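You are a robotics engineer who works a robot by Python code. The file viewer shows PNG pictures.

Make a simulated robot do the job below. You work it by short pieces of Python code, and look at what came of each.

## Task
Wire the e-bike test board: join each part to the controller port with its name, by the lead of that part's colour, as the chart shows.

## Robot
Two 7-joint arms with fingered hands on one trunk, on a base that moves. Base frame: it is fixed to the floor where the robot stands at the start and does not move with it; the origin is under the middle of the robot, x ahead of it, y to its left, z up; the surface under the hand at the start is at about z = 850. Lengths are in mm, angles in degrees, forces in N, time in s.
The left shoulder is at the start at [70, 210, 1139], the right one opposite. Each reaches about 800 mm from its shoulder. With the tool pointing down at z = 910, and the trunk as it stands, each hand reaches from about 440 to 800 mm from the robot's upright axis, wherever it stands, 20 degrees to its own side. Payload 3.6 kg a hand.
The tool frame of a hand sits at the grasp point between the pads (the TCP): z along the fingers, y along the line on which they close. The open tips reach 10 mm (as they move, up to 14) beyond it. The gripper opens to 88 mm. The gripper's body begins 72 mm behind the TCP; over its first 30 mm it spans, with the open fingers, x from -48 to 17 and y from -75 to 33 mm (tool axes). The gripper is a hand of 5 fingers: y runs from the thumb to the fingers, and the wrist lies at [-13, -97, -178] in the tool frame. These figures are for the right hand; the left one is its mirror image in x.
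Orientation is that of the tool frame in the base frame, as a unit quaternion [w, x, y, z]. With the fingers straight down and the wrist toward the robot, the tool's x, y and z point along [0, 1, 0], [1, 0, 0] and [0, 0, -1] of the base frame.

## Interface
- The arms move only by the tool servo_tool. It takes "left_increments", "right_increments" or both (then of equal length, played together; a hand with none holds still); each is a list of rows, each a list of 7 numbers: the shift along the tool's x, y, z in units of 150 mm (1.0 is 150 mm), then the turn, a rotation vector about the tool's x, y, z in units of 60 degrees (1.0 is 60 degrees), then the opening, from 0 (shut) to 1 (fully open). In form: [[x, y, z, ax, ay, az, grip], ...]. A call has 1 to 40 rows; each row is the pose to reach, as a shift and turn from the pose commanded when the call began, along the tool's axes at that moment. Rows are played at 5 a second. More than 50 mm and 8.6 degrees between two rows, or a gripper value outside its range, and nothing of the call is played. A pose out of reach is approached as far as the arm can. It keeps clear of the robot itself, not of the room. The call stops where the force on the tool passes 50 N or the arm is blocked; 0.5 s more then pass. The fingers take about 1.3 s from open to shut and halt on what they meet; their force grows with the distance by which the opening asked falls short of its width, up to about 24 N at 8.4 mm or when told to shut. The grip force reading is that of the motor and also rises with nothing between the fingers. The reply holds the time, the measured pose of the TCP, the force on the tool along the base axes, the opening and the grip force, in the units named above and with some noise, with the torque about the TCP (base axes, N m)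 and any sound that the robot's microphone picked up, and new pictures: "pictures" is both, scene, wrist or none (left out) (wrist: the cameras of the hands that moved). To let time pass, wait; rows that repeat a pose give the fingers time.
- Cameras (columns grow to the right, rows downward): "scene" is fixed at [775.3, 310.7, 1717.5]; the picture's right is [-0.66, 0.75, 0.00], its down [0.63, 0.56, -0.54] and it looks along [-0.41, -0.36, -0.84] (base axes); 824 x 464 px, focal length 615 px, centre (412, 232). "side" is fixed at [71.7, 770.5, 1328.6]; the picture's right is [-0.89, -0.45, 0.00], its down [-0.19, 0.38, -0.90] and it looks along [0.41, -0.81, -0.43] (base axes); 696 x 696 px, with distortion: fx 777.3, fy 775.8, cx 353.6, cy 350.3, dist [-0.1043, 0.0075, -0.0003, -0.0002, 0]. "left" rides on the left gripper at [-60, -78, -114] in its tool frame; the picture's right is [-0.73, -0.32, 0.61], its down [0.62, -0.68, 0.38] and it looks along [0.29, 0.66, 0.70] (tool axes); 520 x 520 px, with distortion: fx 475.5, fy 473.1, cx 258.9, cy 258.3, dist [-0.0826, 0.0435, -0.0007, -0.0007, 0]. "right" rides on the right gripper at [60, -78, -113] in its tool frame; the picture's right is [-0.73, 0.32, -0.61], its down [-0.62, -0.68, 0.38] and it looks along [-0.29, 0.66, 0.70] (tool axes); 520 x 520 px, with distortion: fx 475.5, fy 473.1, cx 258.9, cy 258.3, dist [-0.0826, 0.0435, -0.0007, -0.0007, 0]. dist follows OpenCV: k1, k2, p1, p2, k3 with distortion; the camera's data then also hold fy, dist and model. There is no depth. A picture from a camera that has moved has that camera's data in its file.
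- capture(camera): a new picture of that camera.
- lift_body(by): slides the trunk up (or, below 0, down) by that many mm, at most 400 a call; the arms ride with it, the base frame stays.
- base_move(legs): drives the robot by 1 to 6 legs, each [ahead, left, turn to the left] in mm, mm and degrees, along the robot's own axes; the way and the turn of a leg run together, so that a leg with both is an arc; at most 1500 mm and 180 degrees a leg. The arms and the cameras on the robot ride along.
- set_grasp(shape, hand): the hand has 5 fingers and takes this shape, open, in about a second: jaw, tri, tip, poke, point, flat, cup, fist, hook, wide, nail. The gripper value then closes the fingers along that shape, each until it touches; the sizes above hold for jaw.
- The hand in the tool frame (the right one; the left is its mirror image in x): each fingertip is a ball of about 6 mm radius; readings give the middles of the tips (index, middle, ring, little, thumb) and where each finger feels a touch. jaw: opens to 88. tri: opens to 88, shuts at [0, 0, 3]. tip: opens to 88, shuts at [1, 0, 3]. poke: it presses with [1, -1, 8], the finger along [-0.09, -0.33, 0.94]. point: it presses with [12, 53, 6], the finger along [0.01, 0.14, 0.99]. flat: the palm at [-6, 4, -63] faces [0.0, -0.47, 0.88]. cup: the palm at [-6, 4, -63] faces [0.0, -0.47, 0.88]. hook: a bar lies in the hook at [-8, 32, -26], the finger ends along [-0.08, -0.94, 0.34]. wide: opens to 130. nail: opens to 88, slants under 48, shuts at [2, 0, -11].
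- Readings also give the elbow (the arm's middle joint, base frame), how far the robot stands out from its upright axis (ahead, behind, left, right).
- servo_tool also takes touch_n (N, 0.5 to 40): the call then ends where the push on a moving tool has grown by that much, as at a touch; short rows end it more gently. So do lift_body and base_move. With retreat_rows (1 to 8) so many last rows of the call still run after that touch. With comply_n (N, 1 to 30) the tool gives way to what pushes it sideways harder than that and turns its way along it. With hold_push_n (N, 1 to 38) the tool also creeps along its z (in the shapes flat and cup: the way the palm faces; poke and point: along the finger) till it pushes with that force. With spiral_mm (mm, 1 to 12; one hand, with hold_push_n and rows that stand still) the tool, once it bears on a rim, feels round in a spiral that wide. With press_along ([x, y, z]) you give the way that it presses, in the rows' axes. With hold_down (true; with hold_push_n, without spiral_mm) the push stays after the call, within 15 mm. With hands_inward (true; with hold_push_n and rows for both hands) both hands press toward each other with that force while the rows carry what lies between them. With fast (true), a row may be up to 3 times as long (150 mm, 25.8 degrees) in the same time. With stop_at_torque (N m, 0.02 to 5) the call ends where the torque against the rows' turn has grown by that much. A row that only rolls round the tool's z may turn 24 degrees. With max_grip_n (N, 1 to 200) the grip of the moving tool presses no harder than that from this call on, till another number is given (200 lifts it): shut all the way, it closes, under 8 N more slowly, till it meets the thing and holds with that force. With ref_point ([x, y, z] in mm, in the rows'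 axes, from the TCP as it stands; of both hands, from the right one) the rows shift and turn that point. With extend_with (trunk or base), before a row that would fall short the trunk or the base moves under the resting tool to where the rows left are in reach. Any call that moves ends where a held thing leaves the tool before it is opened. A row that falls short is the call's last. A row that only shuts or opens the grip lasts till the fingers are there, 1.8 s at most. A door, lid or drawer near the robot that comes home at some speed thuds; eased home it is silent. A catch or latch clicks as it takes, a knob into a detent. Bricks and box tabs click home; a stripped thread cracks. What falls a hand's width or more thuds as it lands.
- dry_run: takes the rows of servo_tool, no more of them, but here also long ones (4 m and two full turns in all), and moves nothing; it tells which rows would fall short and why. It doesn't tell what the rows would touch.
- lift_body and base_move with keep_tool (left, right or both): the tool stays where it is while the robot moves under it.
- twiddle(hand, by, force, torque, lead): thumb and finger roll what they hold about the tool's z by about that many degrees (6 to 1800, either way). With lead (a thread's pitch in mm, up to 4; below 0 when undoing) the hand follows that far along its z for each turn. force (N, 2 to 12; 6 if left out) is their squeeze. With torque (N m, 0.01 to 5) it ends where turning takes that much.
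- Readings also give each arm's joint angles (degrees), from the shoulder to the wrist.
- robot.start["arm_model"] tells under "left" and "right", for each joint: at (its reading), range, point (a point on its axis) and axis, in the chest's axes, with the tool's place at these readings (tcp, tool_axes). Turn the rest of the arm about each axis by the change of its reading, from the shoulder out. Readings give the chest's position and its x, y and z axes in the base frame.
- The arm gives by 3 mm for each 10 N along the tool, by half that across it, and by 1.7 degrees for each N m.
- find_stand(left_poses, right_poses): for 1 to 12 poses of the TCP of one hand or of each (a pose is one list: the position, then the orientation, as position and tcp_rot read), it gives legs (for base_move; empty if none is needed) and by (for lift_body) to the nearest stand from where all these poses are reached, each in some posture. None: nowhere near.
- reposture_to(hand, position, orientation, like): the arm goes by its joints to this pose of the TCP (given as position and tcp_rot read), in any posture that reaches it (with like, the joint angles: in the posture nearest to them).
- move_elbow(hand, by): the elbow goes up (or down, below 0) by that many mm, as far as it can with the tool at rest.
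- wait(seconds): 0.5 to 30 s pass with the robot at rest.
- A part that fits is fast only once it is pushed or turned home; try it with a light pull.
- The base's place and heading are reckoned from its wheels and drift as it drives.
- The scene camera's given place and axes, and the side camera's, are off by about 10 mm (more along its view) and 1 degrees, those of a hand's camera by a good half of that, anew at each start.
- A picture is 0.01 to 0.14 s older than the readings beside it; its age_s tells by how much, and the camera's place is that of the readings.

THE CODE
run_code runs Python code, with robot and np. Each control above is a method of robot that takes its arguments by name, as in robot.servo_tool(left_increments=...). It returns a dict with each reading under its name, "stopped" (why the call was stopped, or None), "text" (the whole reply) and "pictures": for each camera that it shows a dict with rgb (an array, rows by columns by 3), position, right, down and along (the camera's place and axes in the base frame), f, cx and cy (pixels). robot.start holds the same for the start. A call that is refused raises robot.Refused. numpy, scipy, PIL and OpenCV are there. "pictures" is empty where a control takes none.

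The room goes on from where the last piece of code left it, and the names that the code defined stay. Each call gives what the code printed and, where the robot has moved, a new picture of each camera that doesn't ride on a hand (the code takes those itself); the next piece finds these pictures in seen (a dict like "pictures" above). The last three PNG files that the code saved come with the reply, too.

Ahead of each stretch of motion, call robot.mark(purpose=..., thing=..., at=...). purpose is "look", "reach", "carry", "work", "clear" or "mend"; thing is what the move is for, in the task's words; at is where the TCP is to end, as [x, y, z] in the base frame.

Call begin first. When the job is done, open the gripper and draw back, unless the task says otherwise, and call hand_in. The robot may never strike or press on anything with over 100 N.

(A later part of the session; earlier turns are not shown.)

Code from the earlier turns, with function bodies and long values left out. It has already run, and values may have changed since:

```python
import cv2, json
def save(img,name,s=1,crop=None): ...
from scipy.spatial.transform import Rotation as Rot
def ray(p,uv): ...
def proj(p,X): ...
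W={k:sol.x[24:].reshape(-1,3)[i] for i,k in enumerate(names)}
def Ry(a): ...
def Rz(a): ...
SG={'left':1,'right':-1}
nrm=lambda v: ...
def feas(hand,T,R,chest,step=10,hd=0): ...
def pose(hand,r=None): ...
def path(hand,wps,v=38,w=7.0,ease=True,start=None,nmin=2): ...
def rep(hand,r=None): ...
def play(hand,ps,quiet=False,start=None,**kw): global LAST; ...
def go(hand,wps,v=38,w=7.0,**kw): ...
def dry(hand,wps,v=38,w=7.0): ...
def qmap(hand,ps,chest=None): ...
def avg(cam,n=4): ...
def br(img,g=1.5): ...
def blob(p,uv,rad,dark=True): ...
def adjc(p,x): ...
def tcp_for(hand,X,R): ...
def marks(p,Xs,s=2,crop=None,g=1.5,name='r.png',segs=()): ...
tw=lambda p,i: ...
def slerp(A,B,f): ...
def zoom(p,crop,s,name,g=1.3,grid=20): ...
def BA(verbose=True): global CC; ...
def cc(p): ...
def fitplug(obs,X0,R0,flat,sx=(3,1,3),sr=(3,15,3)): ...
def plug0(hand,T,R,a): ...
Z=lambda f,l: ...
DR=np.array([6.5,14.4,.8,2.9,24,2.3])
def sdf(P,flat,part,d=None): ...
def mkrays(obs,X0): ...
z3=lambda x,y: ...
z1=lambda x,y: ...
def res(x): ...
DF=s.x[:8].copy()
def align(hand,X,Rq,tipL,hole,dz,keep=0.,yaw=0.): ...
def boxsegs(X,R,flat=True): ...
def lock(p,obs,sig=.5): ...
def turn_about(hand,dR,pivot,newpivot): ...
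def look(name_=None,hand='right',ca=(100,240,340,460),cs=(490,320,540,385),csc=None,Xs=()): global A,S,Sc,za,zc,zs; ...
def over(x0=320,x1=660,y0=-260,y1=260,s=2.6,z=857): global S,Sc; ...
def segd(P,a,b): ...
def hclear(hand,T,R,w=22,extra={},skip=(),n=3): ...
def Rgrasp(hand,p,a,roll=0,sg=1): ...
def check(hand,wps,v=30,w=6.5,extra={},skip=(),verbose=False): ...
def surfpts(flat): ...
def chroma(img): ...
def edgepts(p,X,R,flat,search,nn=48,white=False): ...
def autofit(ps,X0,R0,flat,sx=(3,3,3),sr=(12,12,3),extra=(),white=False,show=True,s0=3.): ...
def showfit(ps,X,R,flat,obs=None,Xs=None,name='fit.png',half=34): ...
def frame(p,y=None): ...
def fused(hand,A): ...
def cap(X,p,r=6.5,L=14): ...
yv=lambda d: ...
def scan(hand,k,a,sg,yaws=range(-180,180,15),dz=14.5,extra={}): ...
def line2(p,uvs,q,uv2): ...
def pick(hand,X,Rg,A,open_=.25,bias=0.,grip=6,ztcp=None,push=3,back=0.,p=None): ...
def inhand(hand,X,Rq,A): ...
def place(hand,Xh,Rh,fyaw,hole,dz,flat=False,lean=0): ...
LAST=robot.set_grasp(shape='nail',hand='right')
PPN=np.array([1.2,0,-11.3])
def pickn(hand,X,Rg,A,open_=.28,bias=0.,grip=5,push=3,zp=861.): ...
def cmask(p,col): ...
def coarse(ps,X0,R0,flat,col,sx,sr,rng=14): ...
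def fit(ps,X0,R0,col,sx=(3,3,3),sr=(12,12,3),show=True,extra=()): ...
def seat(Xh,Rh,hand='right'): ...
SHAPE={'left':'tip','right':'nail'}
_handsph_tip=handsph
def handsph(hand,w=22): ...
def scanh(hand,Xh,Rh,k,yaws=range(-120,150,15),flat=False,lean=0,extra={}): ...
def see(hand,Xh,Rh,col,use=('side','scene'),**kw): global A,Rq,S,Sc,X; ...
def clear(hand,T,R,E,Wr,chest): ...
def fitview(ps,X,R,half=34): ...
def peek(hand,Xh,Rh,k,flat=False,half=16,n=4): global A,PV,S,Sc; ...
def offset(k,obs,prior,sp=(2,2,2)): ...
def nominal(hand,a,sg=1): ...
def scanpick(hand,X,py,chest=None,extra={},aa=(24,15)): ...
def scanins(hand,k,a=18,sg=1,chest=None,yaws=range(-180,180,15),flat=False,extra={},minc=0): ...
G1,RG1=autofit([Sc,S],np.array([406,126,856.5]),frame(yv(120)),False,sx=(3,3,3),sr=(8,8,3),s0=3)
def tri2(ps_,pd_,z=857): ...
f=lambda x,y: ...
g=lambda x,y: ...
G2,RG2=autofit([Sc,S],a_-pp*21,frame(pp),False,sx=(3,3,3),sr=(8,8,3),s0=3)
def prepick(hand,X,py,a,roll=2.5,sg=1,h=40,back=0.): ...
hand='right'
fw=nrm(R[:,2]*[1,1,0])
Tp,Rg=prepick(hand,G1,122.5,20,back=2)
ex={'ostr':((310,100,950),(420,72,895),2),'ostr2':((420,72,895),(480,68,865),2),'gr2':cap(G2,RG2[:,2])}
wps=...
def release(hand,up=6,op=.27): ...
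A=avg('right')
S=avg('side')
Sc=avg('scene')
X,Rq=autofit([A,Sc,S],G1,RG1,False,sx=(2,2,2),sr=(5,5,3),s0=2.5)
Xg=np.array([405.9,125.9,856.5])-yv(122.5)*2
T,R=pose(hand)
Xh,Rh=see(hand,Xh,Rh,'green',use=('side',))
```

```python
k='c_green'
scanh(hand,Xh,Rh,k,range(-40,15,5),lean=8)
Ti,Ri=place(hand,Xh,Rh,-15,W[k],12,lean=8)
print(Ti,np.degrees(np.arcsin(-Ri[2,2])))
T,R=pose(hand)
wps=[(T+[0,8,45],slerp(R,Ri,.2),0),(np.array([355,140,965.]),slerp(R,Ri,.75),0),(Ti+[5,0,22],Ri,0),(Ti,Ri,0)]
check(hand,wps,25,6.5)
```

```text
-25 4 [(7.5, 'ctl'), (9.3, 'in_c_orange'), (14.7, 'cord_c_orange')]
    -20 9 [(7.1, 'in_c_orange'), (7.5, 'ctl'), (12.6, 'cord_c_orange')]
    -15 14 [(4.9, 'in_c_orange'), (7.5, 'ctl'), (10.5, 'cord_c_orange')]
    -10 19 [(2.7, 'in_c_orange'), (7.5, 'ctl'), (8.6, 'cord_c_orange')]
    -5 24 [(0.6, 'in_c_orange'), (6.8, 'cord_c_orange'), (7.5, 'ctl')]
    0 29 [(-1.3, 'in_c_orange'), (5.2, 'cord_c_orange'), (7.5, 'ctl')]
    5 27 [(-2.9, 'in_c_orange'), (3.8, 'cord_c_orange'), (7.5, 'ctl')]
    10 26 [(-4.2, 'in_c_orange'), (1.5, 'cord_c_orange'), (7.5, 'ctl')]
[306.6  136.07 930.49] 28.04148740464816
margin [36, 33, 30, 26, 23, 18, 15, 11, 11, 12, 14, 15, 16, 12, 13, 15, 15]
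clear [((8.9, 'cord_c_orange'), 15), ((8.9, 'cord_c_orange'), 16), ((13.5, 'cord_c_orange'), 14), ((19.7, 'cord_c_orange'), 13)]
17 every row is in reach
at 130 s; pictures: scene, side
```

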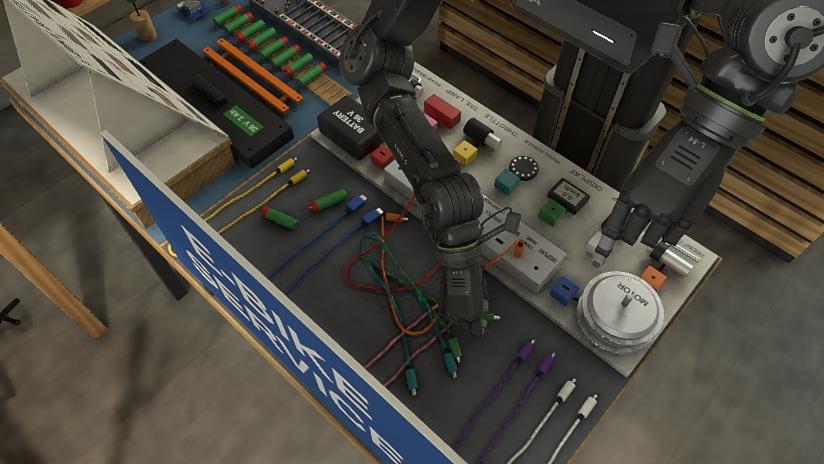

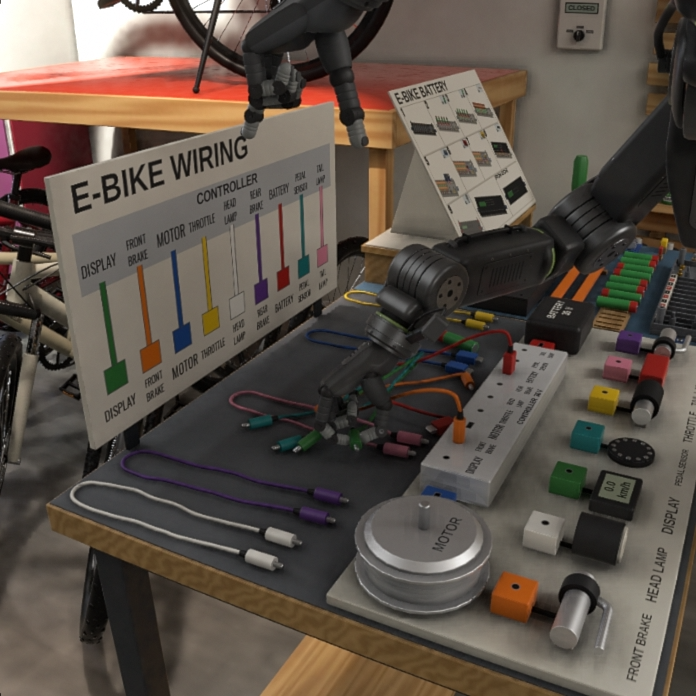

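```python
go(hand,wps,25,6.5,max_grip_n=7)
print(LAST['right_fingertips'])
Xh,Rh=see(hand,Xh,Rh,'green',use=('side',),sr=(6,20,3)); print(Xh,Rh[:,2])
```

```text
t 133.8 right pos [304.9, 135.5, 931.7] F [0.5, 0.0, 0.0] M [-0.01, -0.01, -0.01] w 7.7 gf 3.2 q [4.3, 5.1, -82.0, 107.6, -53.2, -66.6, -8.8] chest 1297.1 stopped None
   > right_touch: [[2.7, 4.0, -10.2], -, -, -, [1.6, -8.2, -10.6]]
   > right joints allow a turn about the tool's z of: [60.0, -40.0]
[[3.2, 8.0, -9.8], [-7.7, -2.3, -46.1], [-20.8, -3.9, -52.0], [-31.8, -5.5, -56.0], [2.0, -13.2, -11.9]]
autofit [ 2.23 -1.97  0.06  1.01  4.42 -0.01] n [34, 8] medres 1.03 X [309.75 140.08 934.33] axis [-0.36  0.06 -0.93] tip [300.99 141.61 912.04]
a 6.4 tips along pin [5.83 4.89] plug axis beyond tips [12.37 14.38]
[-4.03  5.64  1.84] [ 0.99 -0.02  0.11]
at 134 s; pictures: scene, side, fit.png
```

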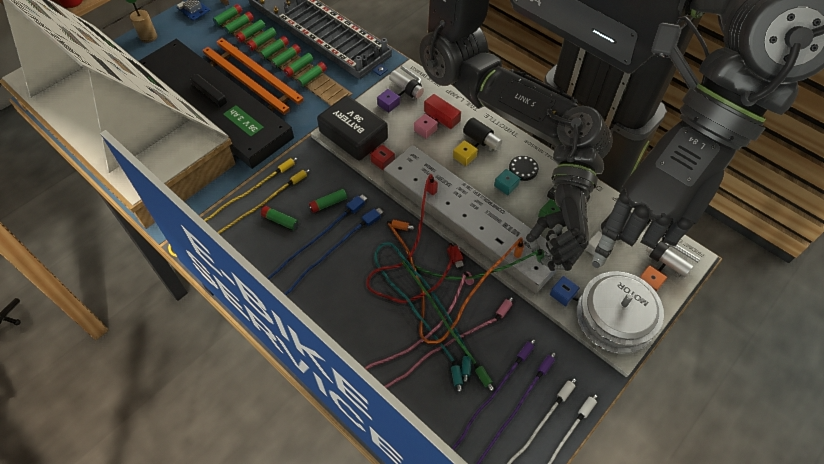

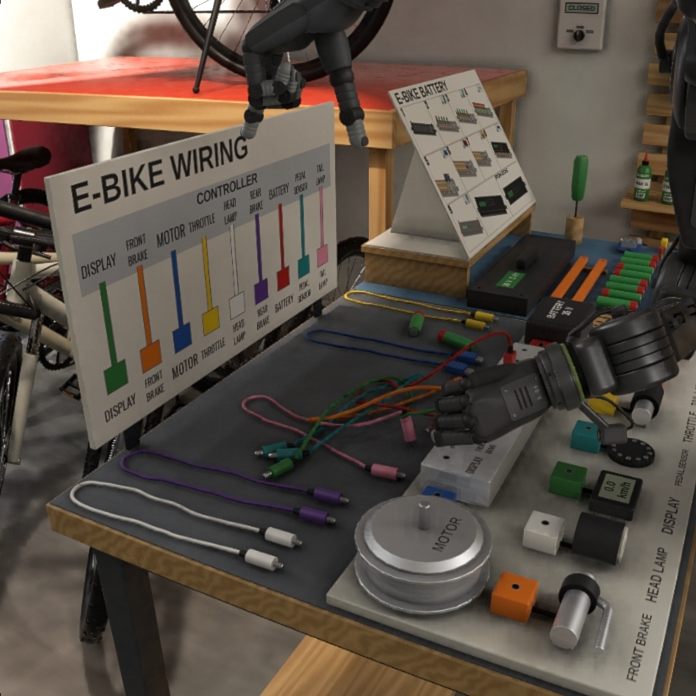

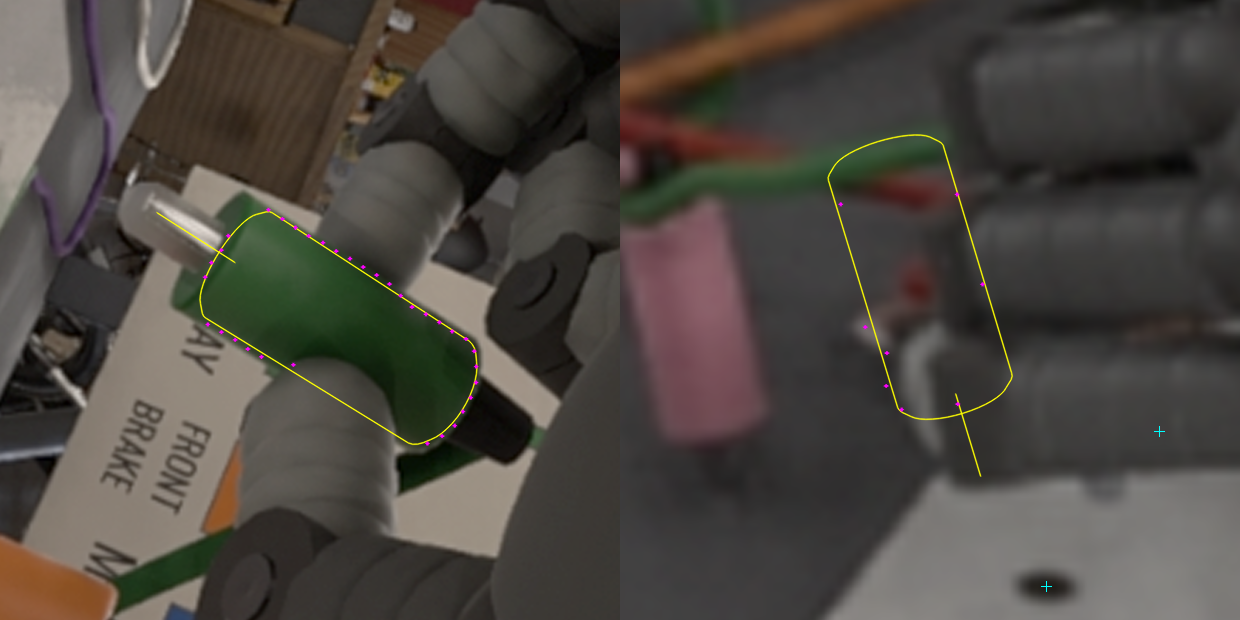

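```python
Z=zoom(A,(150,260,400,480),4,'a.png',1.4)
Z2=zoom(Sc,(500,220,590,300),11,'b.png',1.5)
print(LAST['right_touch'])
```

```text
[[2.7, 4.0, -10.2], None, None, None, [1.6, -8.2, -10.6]]
at 134 s; pictures: a.png, b.png
```

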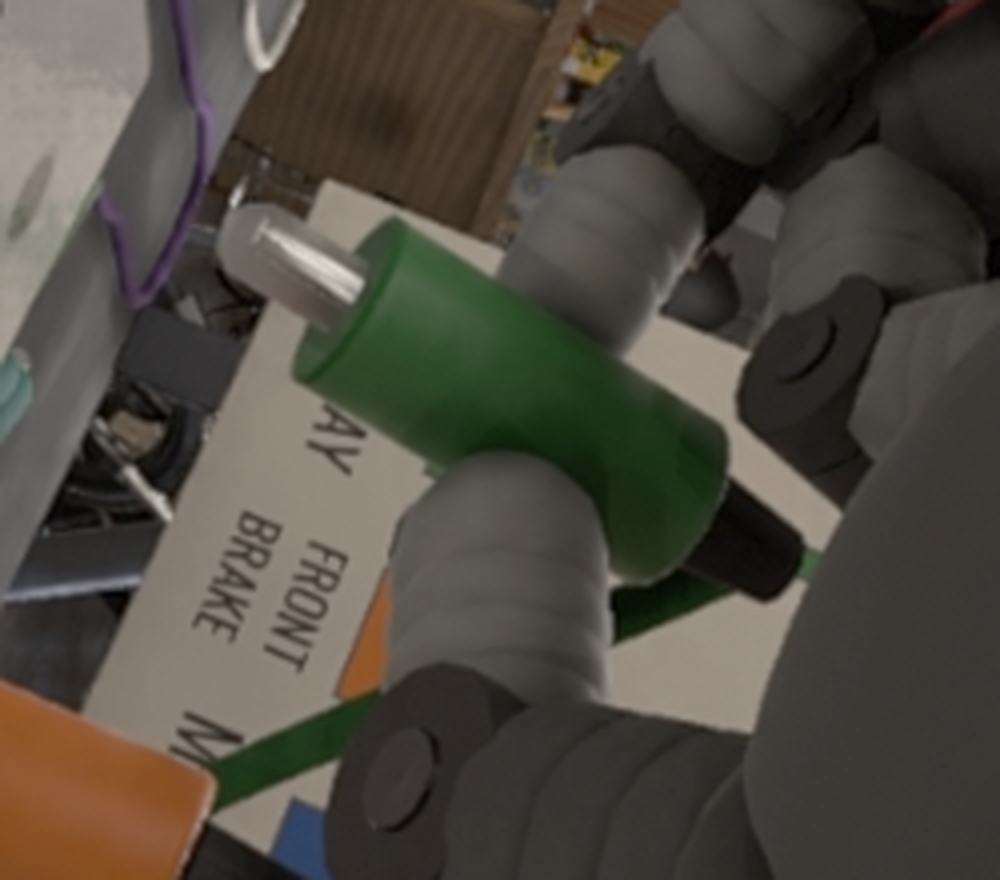

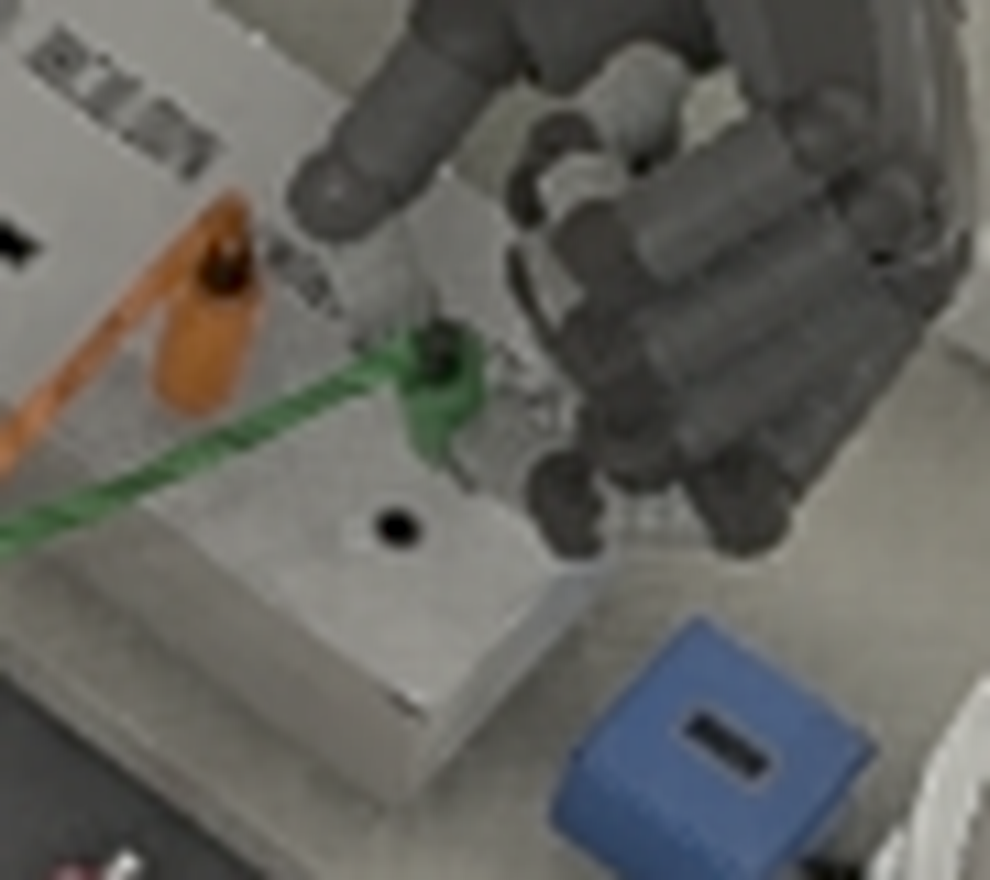

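```python
from scipy.optimize import least_squares
def maskscore(p,X,R,m,flat=False):
    q=cc(p); hull=cv2.convexHull(proj(q,X+surfpts(flat)@R.T).astype(np.float32))[:,0]
    im=np.zeros(m.shape,np.uint8); cv2.fillConvexPoly(im,np.round(hull*8).astype(np.int32),1,8,3)
    return (m&(im>0)).sum()-.35*((~m)&(im>0)).sum()
def seer(hand,col,sg=1,use=(),cap_=True,extra=(),arange=range(-40,55,6),show=True,**kw):
    """round plug in the pinch: coarse search over pivot and slide, then edge fit"""
    global A,S,Sc,X,Rq
    if cap_: A=avg(hand);S=avg('side');Sc=avg('scene')
    tp=np.array(LAST[hand+'_fingertips'])[[0,4]]; c=tp.mean(0); yy=nrm(tp[0]-tp[1]); yy=nrm(yy*.3+np.array([0,1.,0])*.7)
    m=cmask(A,col); m=cv2.morphologyEx(m.astype(np.uint8),cv2.MORPH_OPEN,np.ones((9,9),np.uint8))>0; best=(-1e9,)
    for a in arange:
        p=np.array([-SG[hand]*sg*np.cos(np.radians(a)),0,np.sin(np.radians(a))]); p=nrm(p-yy*(p@yy)); Rh=frame(p,yy)
        for s in range(-8,9,2):
            for n in(-1,1.):
                Xh=c+p*s+np.cross(p,yy)*n; sc=maskscore(A,A['T']+A['R']@Xh,A['R']@Rh,m)
                if sc>best[0]: best=(sc,a,s,c+p*s,Rh)
    print('coarse a,s',best[1:3])
    X,Rq=autofit([A]+[p for p in(S,Sc) if p['cam'] in use],A['T']+A['R']@best[3],A['R']@best[4],False,**{'sx':(.7,.4,3),'sr':(3,10,3),'s0':2.,'white':col=='white','extra':extra,'show':show,**kw})
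    out=inhand(hand,X,Rq,A); seat(*out,hand); print(out[0],out[1][:,2],'lean',np.degrees(np.arccos(-Rq[2,2])).round(1)); return out
Xh,Rh=seer(hand,'green',cap_=False,extra=[(A,'p',[Z(*u) for u in[(218,240),(225,213),(262,202),(330,238),(232,277),(300,316)]])])
```

```text
coarse a,s (2, 2)
autofit [-1.95  0.33 -0.43  2.7   0.89 -0.01] n [33] medres 1.15 X [294.89 135.71 932.25] axis [-0.46  0.05 -0.89] tip [283.91 136.81 910.94]
a 1.0 tips along pin [-1.59 -1.46] plug axis beyond tips [0.93 3.04]
[ 4.11 -2.35 -8.84] [ 1.   -0.06  0.02] lean 27.4
at 134 s; pictures: fit.png
```

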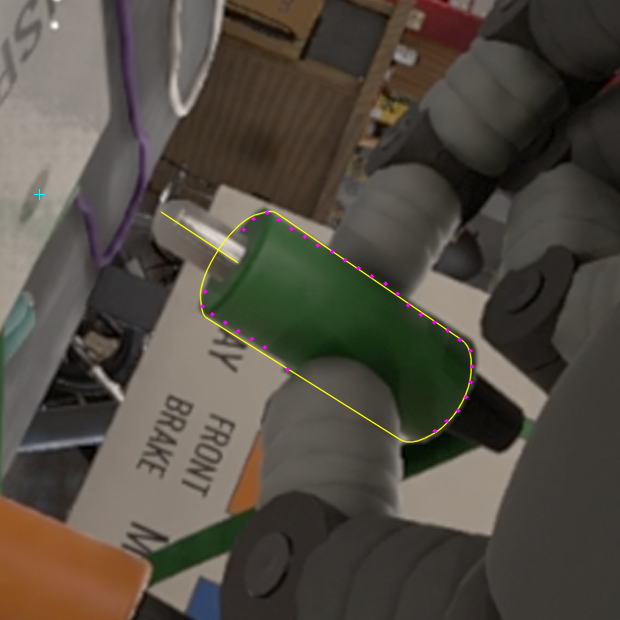

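```python
def manfit(obs,X0,R0,flat=False,sx=(1,.5,3),sr=(3,12,3),ps=None,pts=()):
    """obs: (picture,'b'|'p',pixels) outline points; pts: (picture,pixel,distance along the pin,sigma px)"""
    rs=[]
    for p,part,uvs in obs:
        q=cc(p)
        for uv in uvs:
            o,d=ray(q,uv); t=(X0-o)@d; rs.append((o+np.outer(t+np.linspace(-30,30,301),d),part=='b',max(.15,.4*t/p['f'])))
    Pa=np.array([r_[0] for r_ in rs]); isb=np.array([r_[1] for r_ in rs]); sg=np.array([r_[2] for r_ in rs])
    def res(x):
        R=R0@Rot.from_rotvec(np.radians(x[3:])).as_matrix(); X=X0+R0@x[:3]; Q=(Pa-X)@R
        d=np.where(isb,sdf(Q,flat,'b').min(1),sdf(Q,flat,'p').min(1))/sg
        e=[(proj(cc(p),X+L*R[:,2])-np.array(uv))/s for p,uv,L,s in pts]
        return np.r_[d,np.ravel(e),x[:3]/sx,x[3:]/sr]
    s=least_squares(res,np.full(6,1e-2),loss='soft_l1',max_nfev=80); x=s.x
    R=R0@Rot.from_rotvec(np.radians(x[3:])).as_matrix(); X=X0+R0@x[:3]
    print('manfit',x,'res',s.fun[:-6].round(1),'X',X,'axis',R[:,2],'tip',X+(DF[6] if flat else DR[4])*R[:,2])
    if ps: showfit(ps,X,R,flat)
    return X,R
B=[Z(*u) for u in[(400,218),(450,250),(500,280),(560,318),(620,355),(680,395),(715,420),(726,445),(725,485),(700,545),(660,578),(630,584),(612,578),(440,470),(400,445),(350,412),(300,382),(295,365),(303,338),(355,250),(380,224)]]
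Pn=[Z(*u) for u in[(218,240),(225,213),(262,202),(330,238),(232,277),(300,316)]]
X,Rq=manfit([(A,'b',B),(A,'p',Pn)],X,Rq,ps=[A,Sc],pts=[(Sc,Z2(437,350),-20,.5)])
Xh,Rh=inhand(hand,X,Rq,A); seat(Xh,Rh); print(Xh,Rh[:,2],np.degrees(np.arccos(-Rq[2,2])))
```

```text
manfit [-0.48  0.74 -0.69 -2.25 -5.3  -0.08] res [ 0.2 -0.8  0.2  0.5  1.2  0.8 -0.2 -2.9 -2.1  0.2 -0.6  0.2  1.6  0.2 -0.1 -1.  -0.2 -0.2 -1.3 -1.   0.2 -0.6  1.9 -2.1 -1.3  0.  -1.3 -2.5  1.9] X [295.8  136.27 932.59] axis [-0.37  0.06 -0.93] tip [287.   137.69 910.31]
a 6.4 tips along pin [-0.68 -1.52] plug axis beyond tips [1.38 3.4 ]
[ 3.46 -1.59 -8.35] [ 0.99 -0.03  0.11] 21.804005549150872
at 134 s; pictures: fit.png
```

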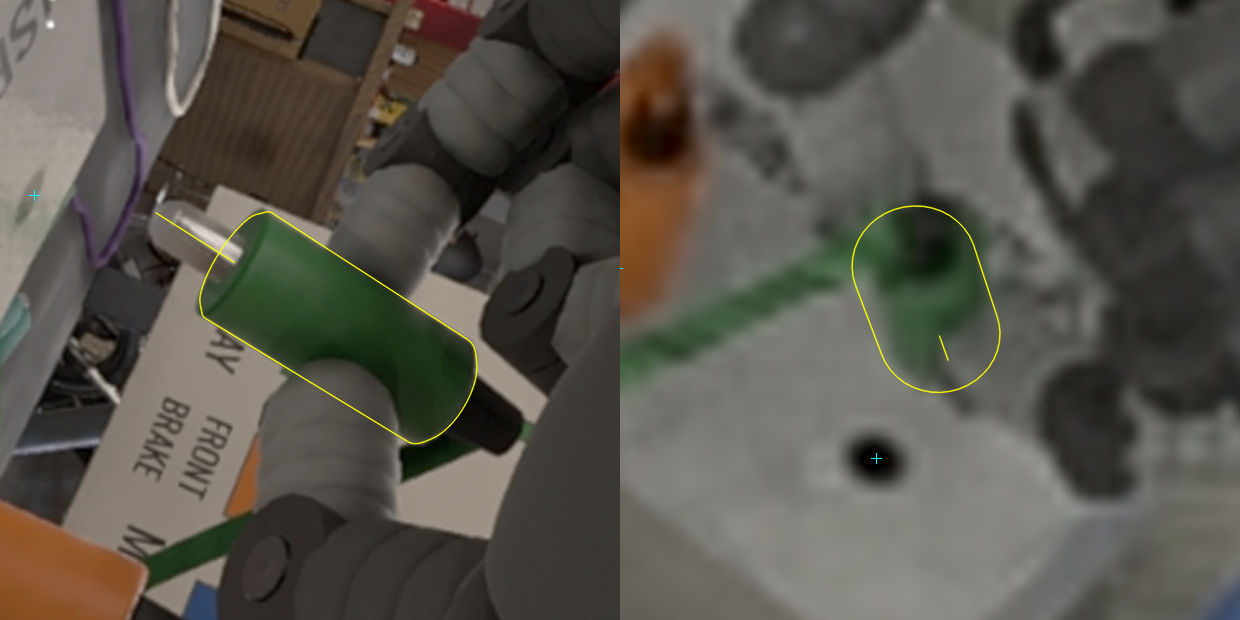

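```python
T,R=fused(hand,A); tip=X+DR[4]*Rq[:,2]+[-.8,-.3,0]
R1=Rot.from_rotvec(-R[:,1]*[1,1,0]*np.radians(2.5)).as_matrix()@R
print(np.degrees(np.arcsin(-R1[2,2])))
th=R.T@(tip-T); T1=W[k]+[-1,0,2]-R1@th
print(T1,hclear(hand,T1,R1,12,{},(k,),3),hclear(hand,T1-[0,0,6],R1,12,{},(k,),3))
st=(T,R); play(hand,path(hand,[(T1,R1,0)],v=6,w=3,start=st),start=st)
tip=peek(hand,Xh,Rh,k)
```

```text
25.564162502824125
[311.19 134.72 920.42] [(2.0, 'in_c_orange'), (5.3, 'cord_c_orange'), (20.0, 'ctl')] [(1.8, 'in_c_orange'), (5.6, 'cord_c_orange'), (14.0, 'ctl')]
t 135.2 right pos [311.7, 136.1, 919.6] F [-1.7, 0.0, 1.9] M [-0.11, 0.03, -0.09] w 7.6 gf 6.8 q [4.9, 5.4, -82.4, 104.4, -55.9, -64.6, -6.5] chest 1296.2 stopped None
   > right_touch: [[3.6, 4.7, -11.0], -, -, -, [1.3, -8.0, -10.6]]
   > right joints allow a turn about the tool's z of: [60.0, -40.0]
right [203. 262.] right [232. 248.] side [924. 409.] side [911. 405.] scene [1529.  369.] scene [1552.  378.] pred tip-hole [0.23 1.38 0.98]
at 135 s; pictures: scene, side, peek.png
```

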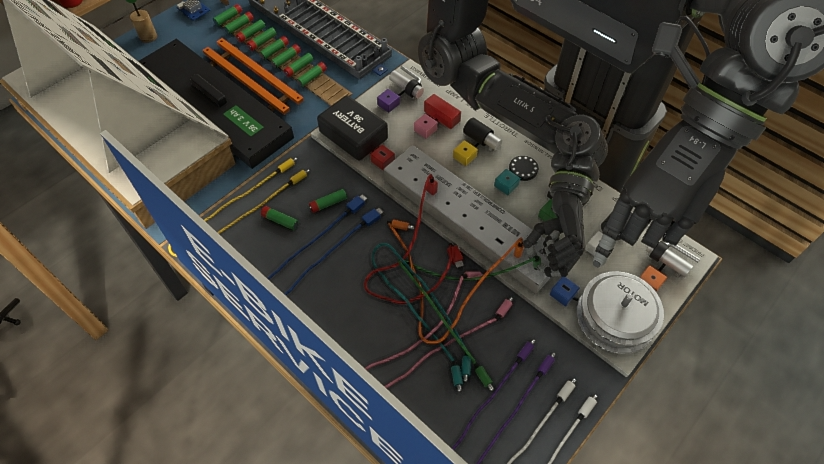

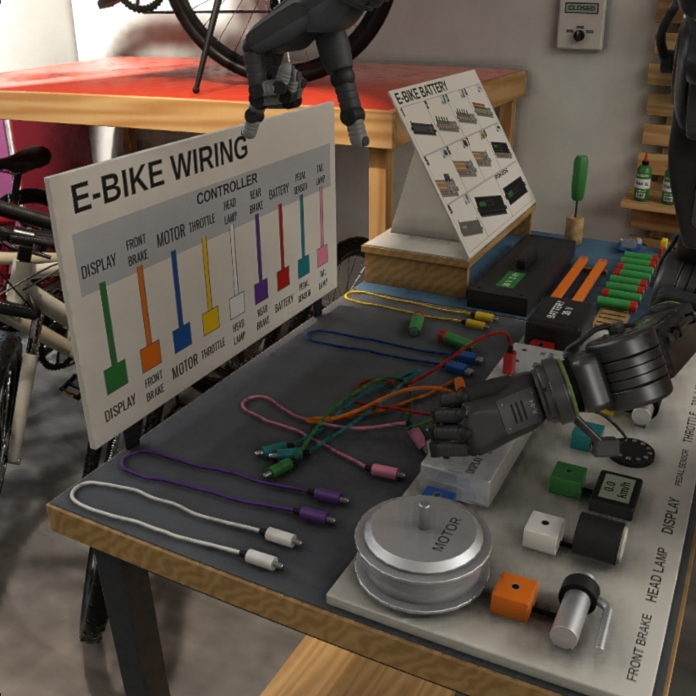

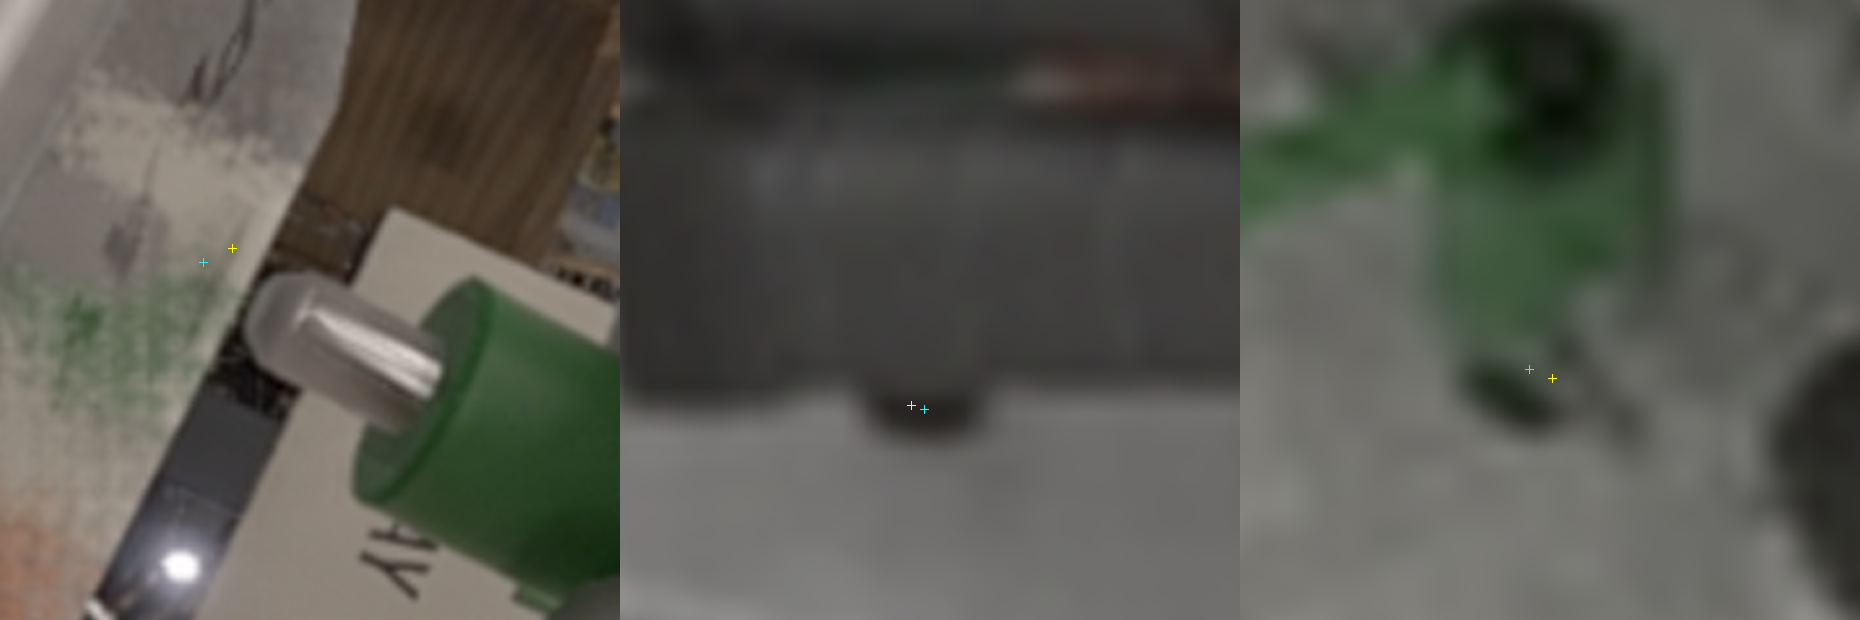

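```python
print(LAST['right_fingertips'])
save(br(A['rgb']),'a.png',1.8)
Z2=zoom(Sc,(490,200,600,300),9,'b.png',1.5)
Z3=zoom(S,(400,350,660,500),4.5,'c.png',1.5)
```

```text
[[3.2, 8.0, -9.8], [-7.7, -2.3, -46.1], [-20.8, -3.9, -52.0], [-31.5, -6.5, -57.2], [0.5, -13.2, -12.4]]
at 135 s; pictures: a.png, b.png, c.png
```

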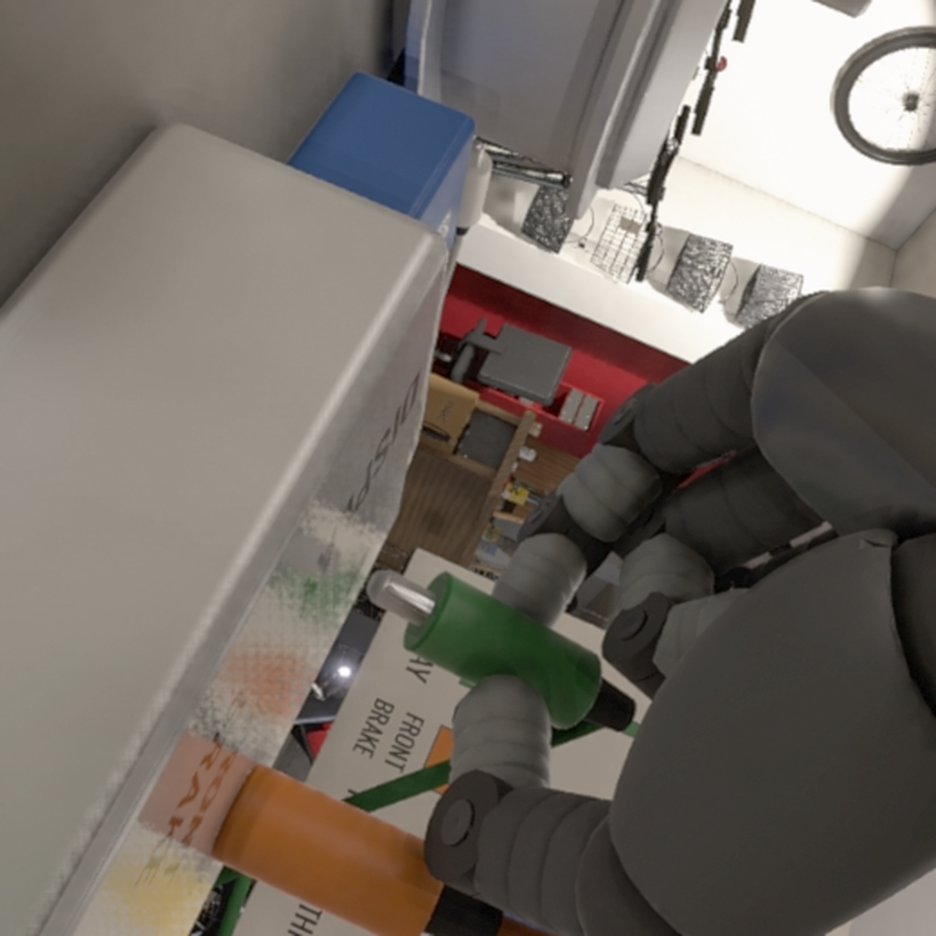

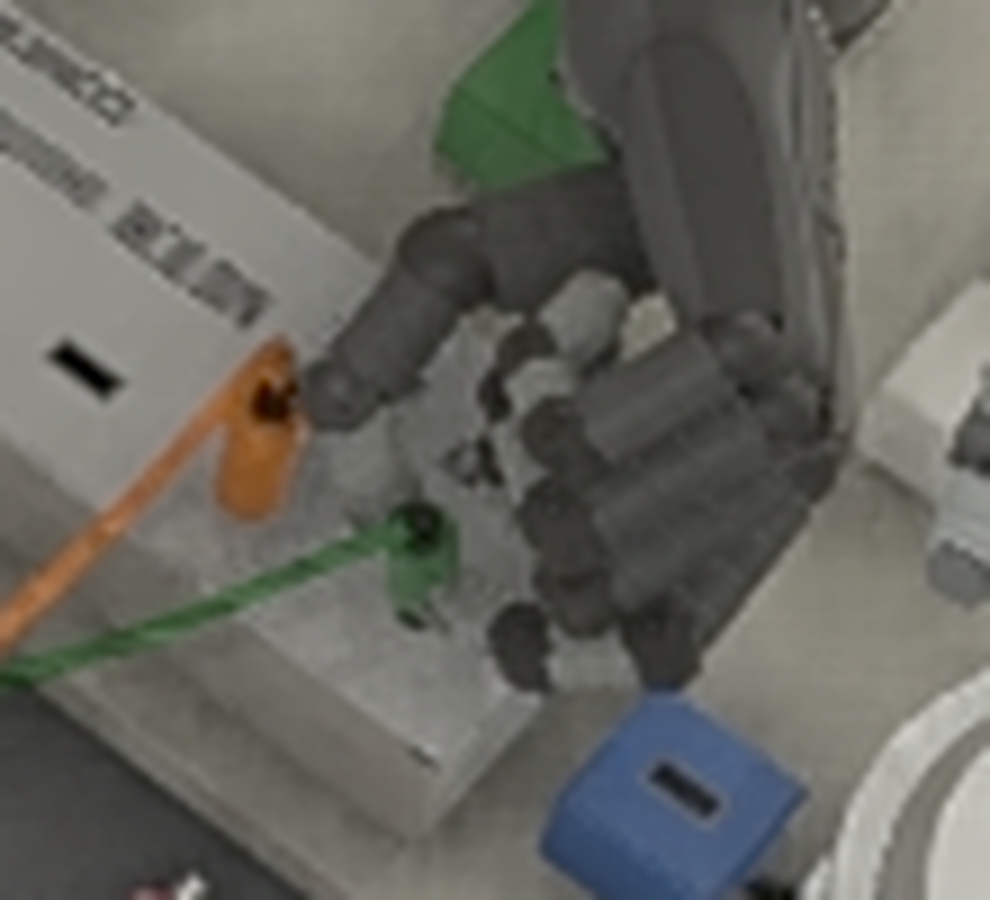

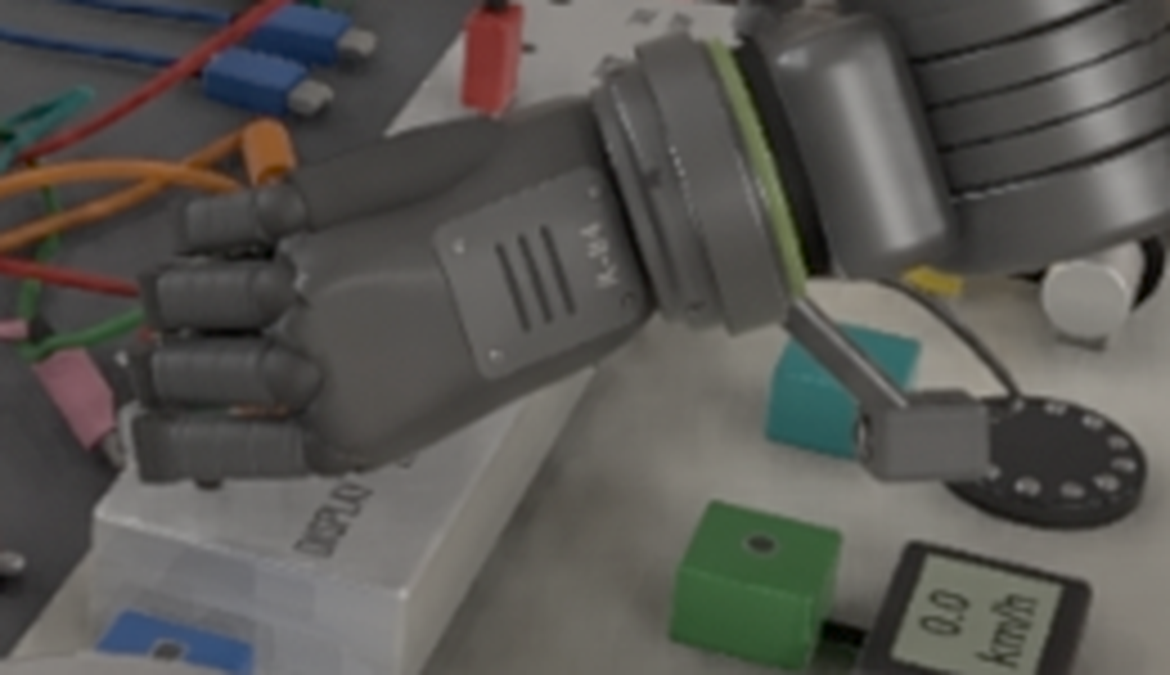

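```python
T,R=fused(hand,A)
def res(c):
    return np.r_[proj(cc(A),T+R@(c[:3]+[c[3],0,0]))-np.array([458,818])/1.8,(proj(cc(Sc),T+R@(c[:3]-[c[3],0,0]))-np.array(Z2(340,393)))*2,(c[3]-7)/1,(c[0]-0)/1]
s=least_squares(res,[1,-30,-22,7]); print(s.x,s.fun.round(1)); cj=s.x[:3]
print('joint world',T+R@cj, 'dist to orange axis',np.linalg.norm((T+R@cj-W['c_orange'])[:2]))
print('index joint:'); 
def res2(c):
    return np.r_[proj(cc(A),T+R@(c[:3]+[c[3],0,0]))-np.array([535,517])/1.8,(proj(cc(Sc),T+R@(c[:3]-[c[3],0,0]))-np.array(Z2(522,645)))*2,(c[3]-6)/1,(c[0]-4)/1]
s=least_squares(res2,[3,22,-17,6]); print(s.x,s.fun.round(1))
Xh,Rh=seer(hand,'green',cap_=False)
```

```text
[ -0.48 -31.51 -17.55   5.42] [-0.  -0.4 -0.8 -1.  -1.6 -0.5]
joint world [287.82 109.16 928.64] dist to orange axis 10.863858515586404
index joint:
[  2.98  20.65 -12.96   4.18] [-0.1 -0.6 -1.  -0.6 -1.8 -1. ]
coarse a,s (8, 0)
autofit [-1.78  0.4  -0.52  4.41  5.34 -0.14] n [36] medres 0.76 X [302.5  136.21 922.72] axis [-0.41 -0.03 -0.91] tip [292.58 135.58 900.88]
a 2.4 tips along pin [0.88 0.55] plug axis beyond tips [0.44 3.03]
[ 1.1  -2.23 -9.4 ] [ 0.99 -0.12  0.04] lean 24.5
at 135 s; pictures: fit.png
```

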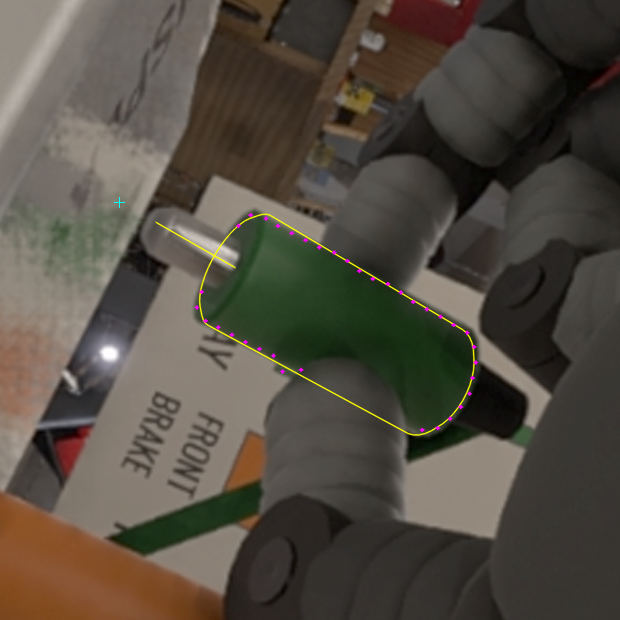

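```python
def handsph(hand,w=22):
    if SHAPE[hand]!='nail': return _handsph_tip(hand,w)
    H=_handsph_tip(hand,w)[24:]; h=w/2+6.2; s=-2.5*np.clip((22-w)/10,0,1); out=[]
    for c in [[((2.5,h+s,-10.5),6.4),((3,h+s+12,-13.5),6.5),((5,h+s+16,-28),7.5),((8,22,-62),11)],[((1.5,-h+s,-12),6.6),((0.5,-h+s-18,-18),7.2),((2,-h+s-23,-48),10),((0,-42,-72),17)]]:
        for (a,ra),(b,rb) in zip(c[:-1],c[1:]):
            for f in np.linspace(0,1,4): out.append(np.r_[np.array(a)*(1-f)+np.array(b)*f,ra*(1-f)+rb*f])
    out=np.array(out); out[:,0]*=-SG[hand]; return np.r_[out,H]
T,R=fused(hand,A); print(hclear(hand,T,R,9,{},(k,),2))
Xh=np.array([3.4,-2.0,-8.8]); Rh=frame([.995,-.04,.07],np.array([0,1.,0])); th=Xh+DR[4]*Rh[:,2]
R1=Rz(np.radians(-8))@R; T1=W[k]+[-.7,0,2]-R1@th
print(T1-T,hclear(hand,T1,R1,9,{},(k,),2),feas(hand,T1,R1,LAST['chest position'],6)[0])
st=(T,R); play(hand,path(hand,[(T1,R1,0)],v=6,w=3.5,start=st),start=st)
Xh,Rh=seer(hand,'green')
tip=peek(hand,Xh,Rh,k)
```

```text
[(-1.9, 'in_c_orange'), (1.5, 'cord_c_orange')]
[ 1.05 -3.14 -0.14] [(-0.1, 'in_c_orange'), (3.4, 'cord_c_orange')] 13.947690525094927
t 136.7 right pos [313.4, 132.3, 919.1] F [-0.4, 2.3, 1.9] M [-0.07, 0.05, -0.06] w 7.7 gf 4.9 q [2.4, 1.1, -80.9, 100.2, -61.1, -69.9, -3.3] chest 1296.2 stopped None
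   > right_touch: [[3.5, 4.1, -9.4], -, -, -, [1.7, -8.3, -11.0]]
   > right joints allow a turn about the tool's z of: [50.0, -40.0]
coarse a,s (2, 0)
autofit [ -1.93   0.58   0.04  -8.   -17.64  -1.14] n [37] medres 1.11 X [304.26 133.87 921.45] axis [-0.07  0.11 -0.99] tip [302.7  136.62 897.66]
a 19.7 tips along pin [ 1.99 -3.38] plug axis beyond tips [1.4  2.24]
[ 1.84 -2.09 -9.15] [0.94 0.09 0.34] lean 7.6
right [203. 262.] right [229. 299.] side [924. 409.] side [772. 352.] scene [1529.  369.] scene [1437.  465.] pred tip-hole [8.32 0.14 1.12]
at 138 s; pictures: scene, side, fit.png, peek.png
```

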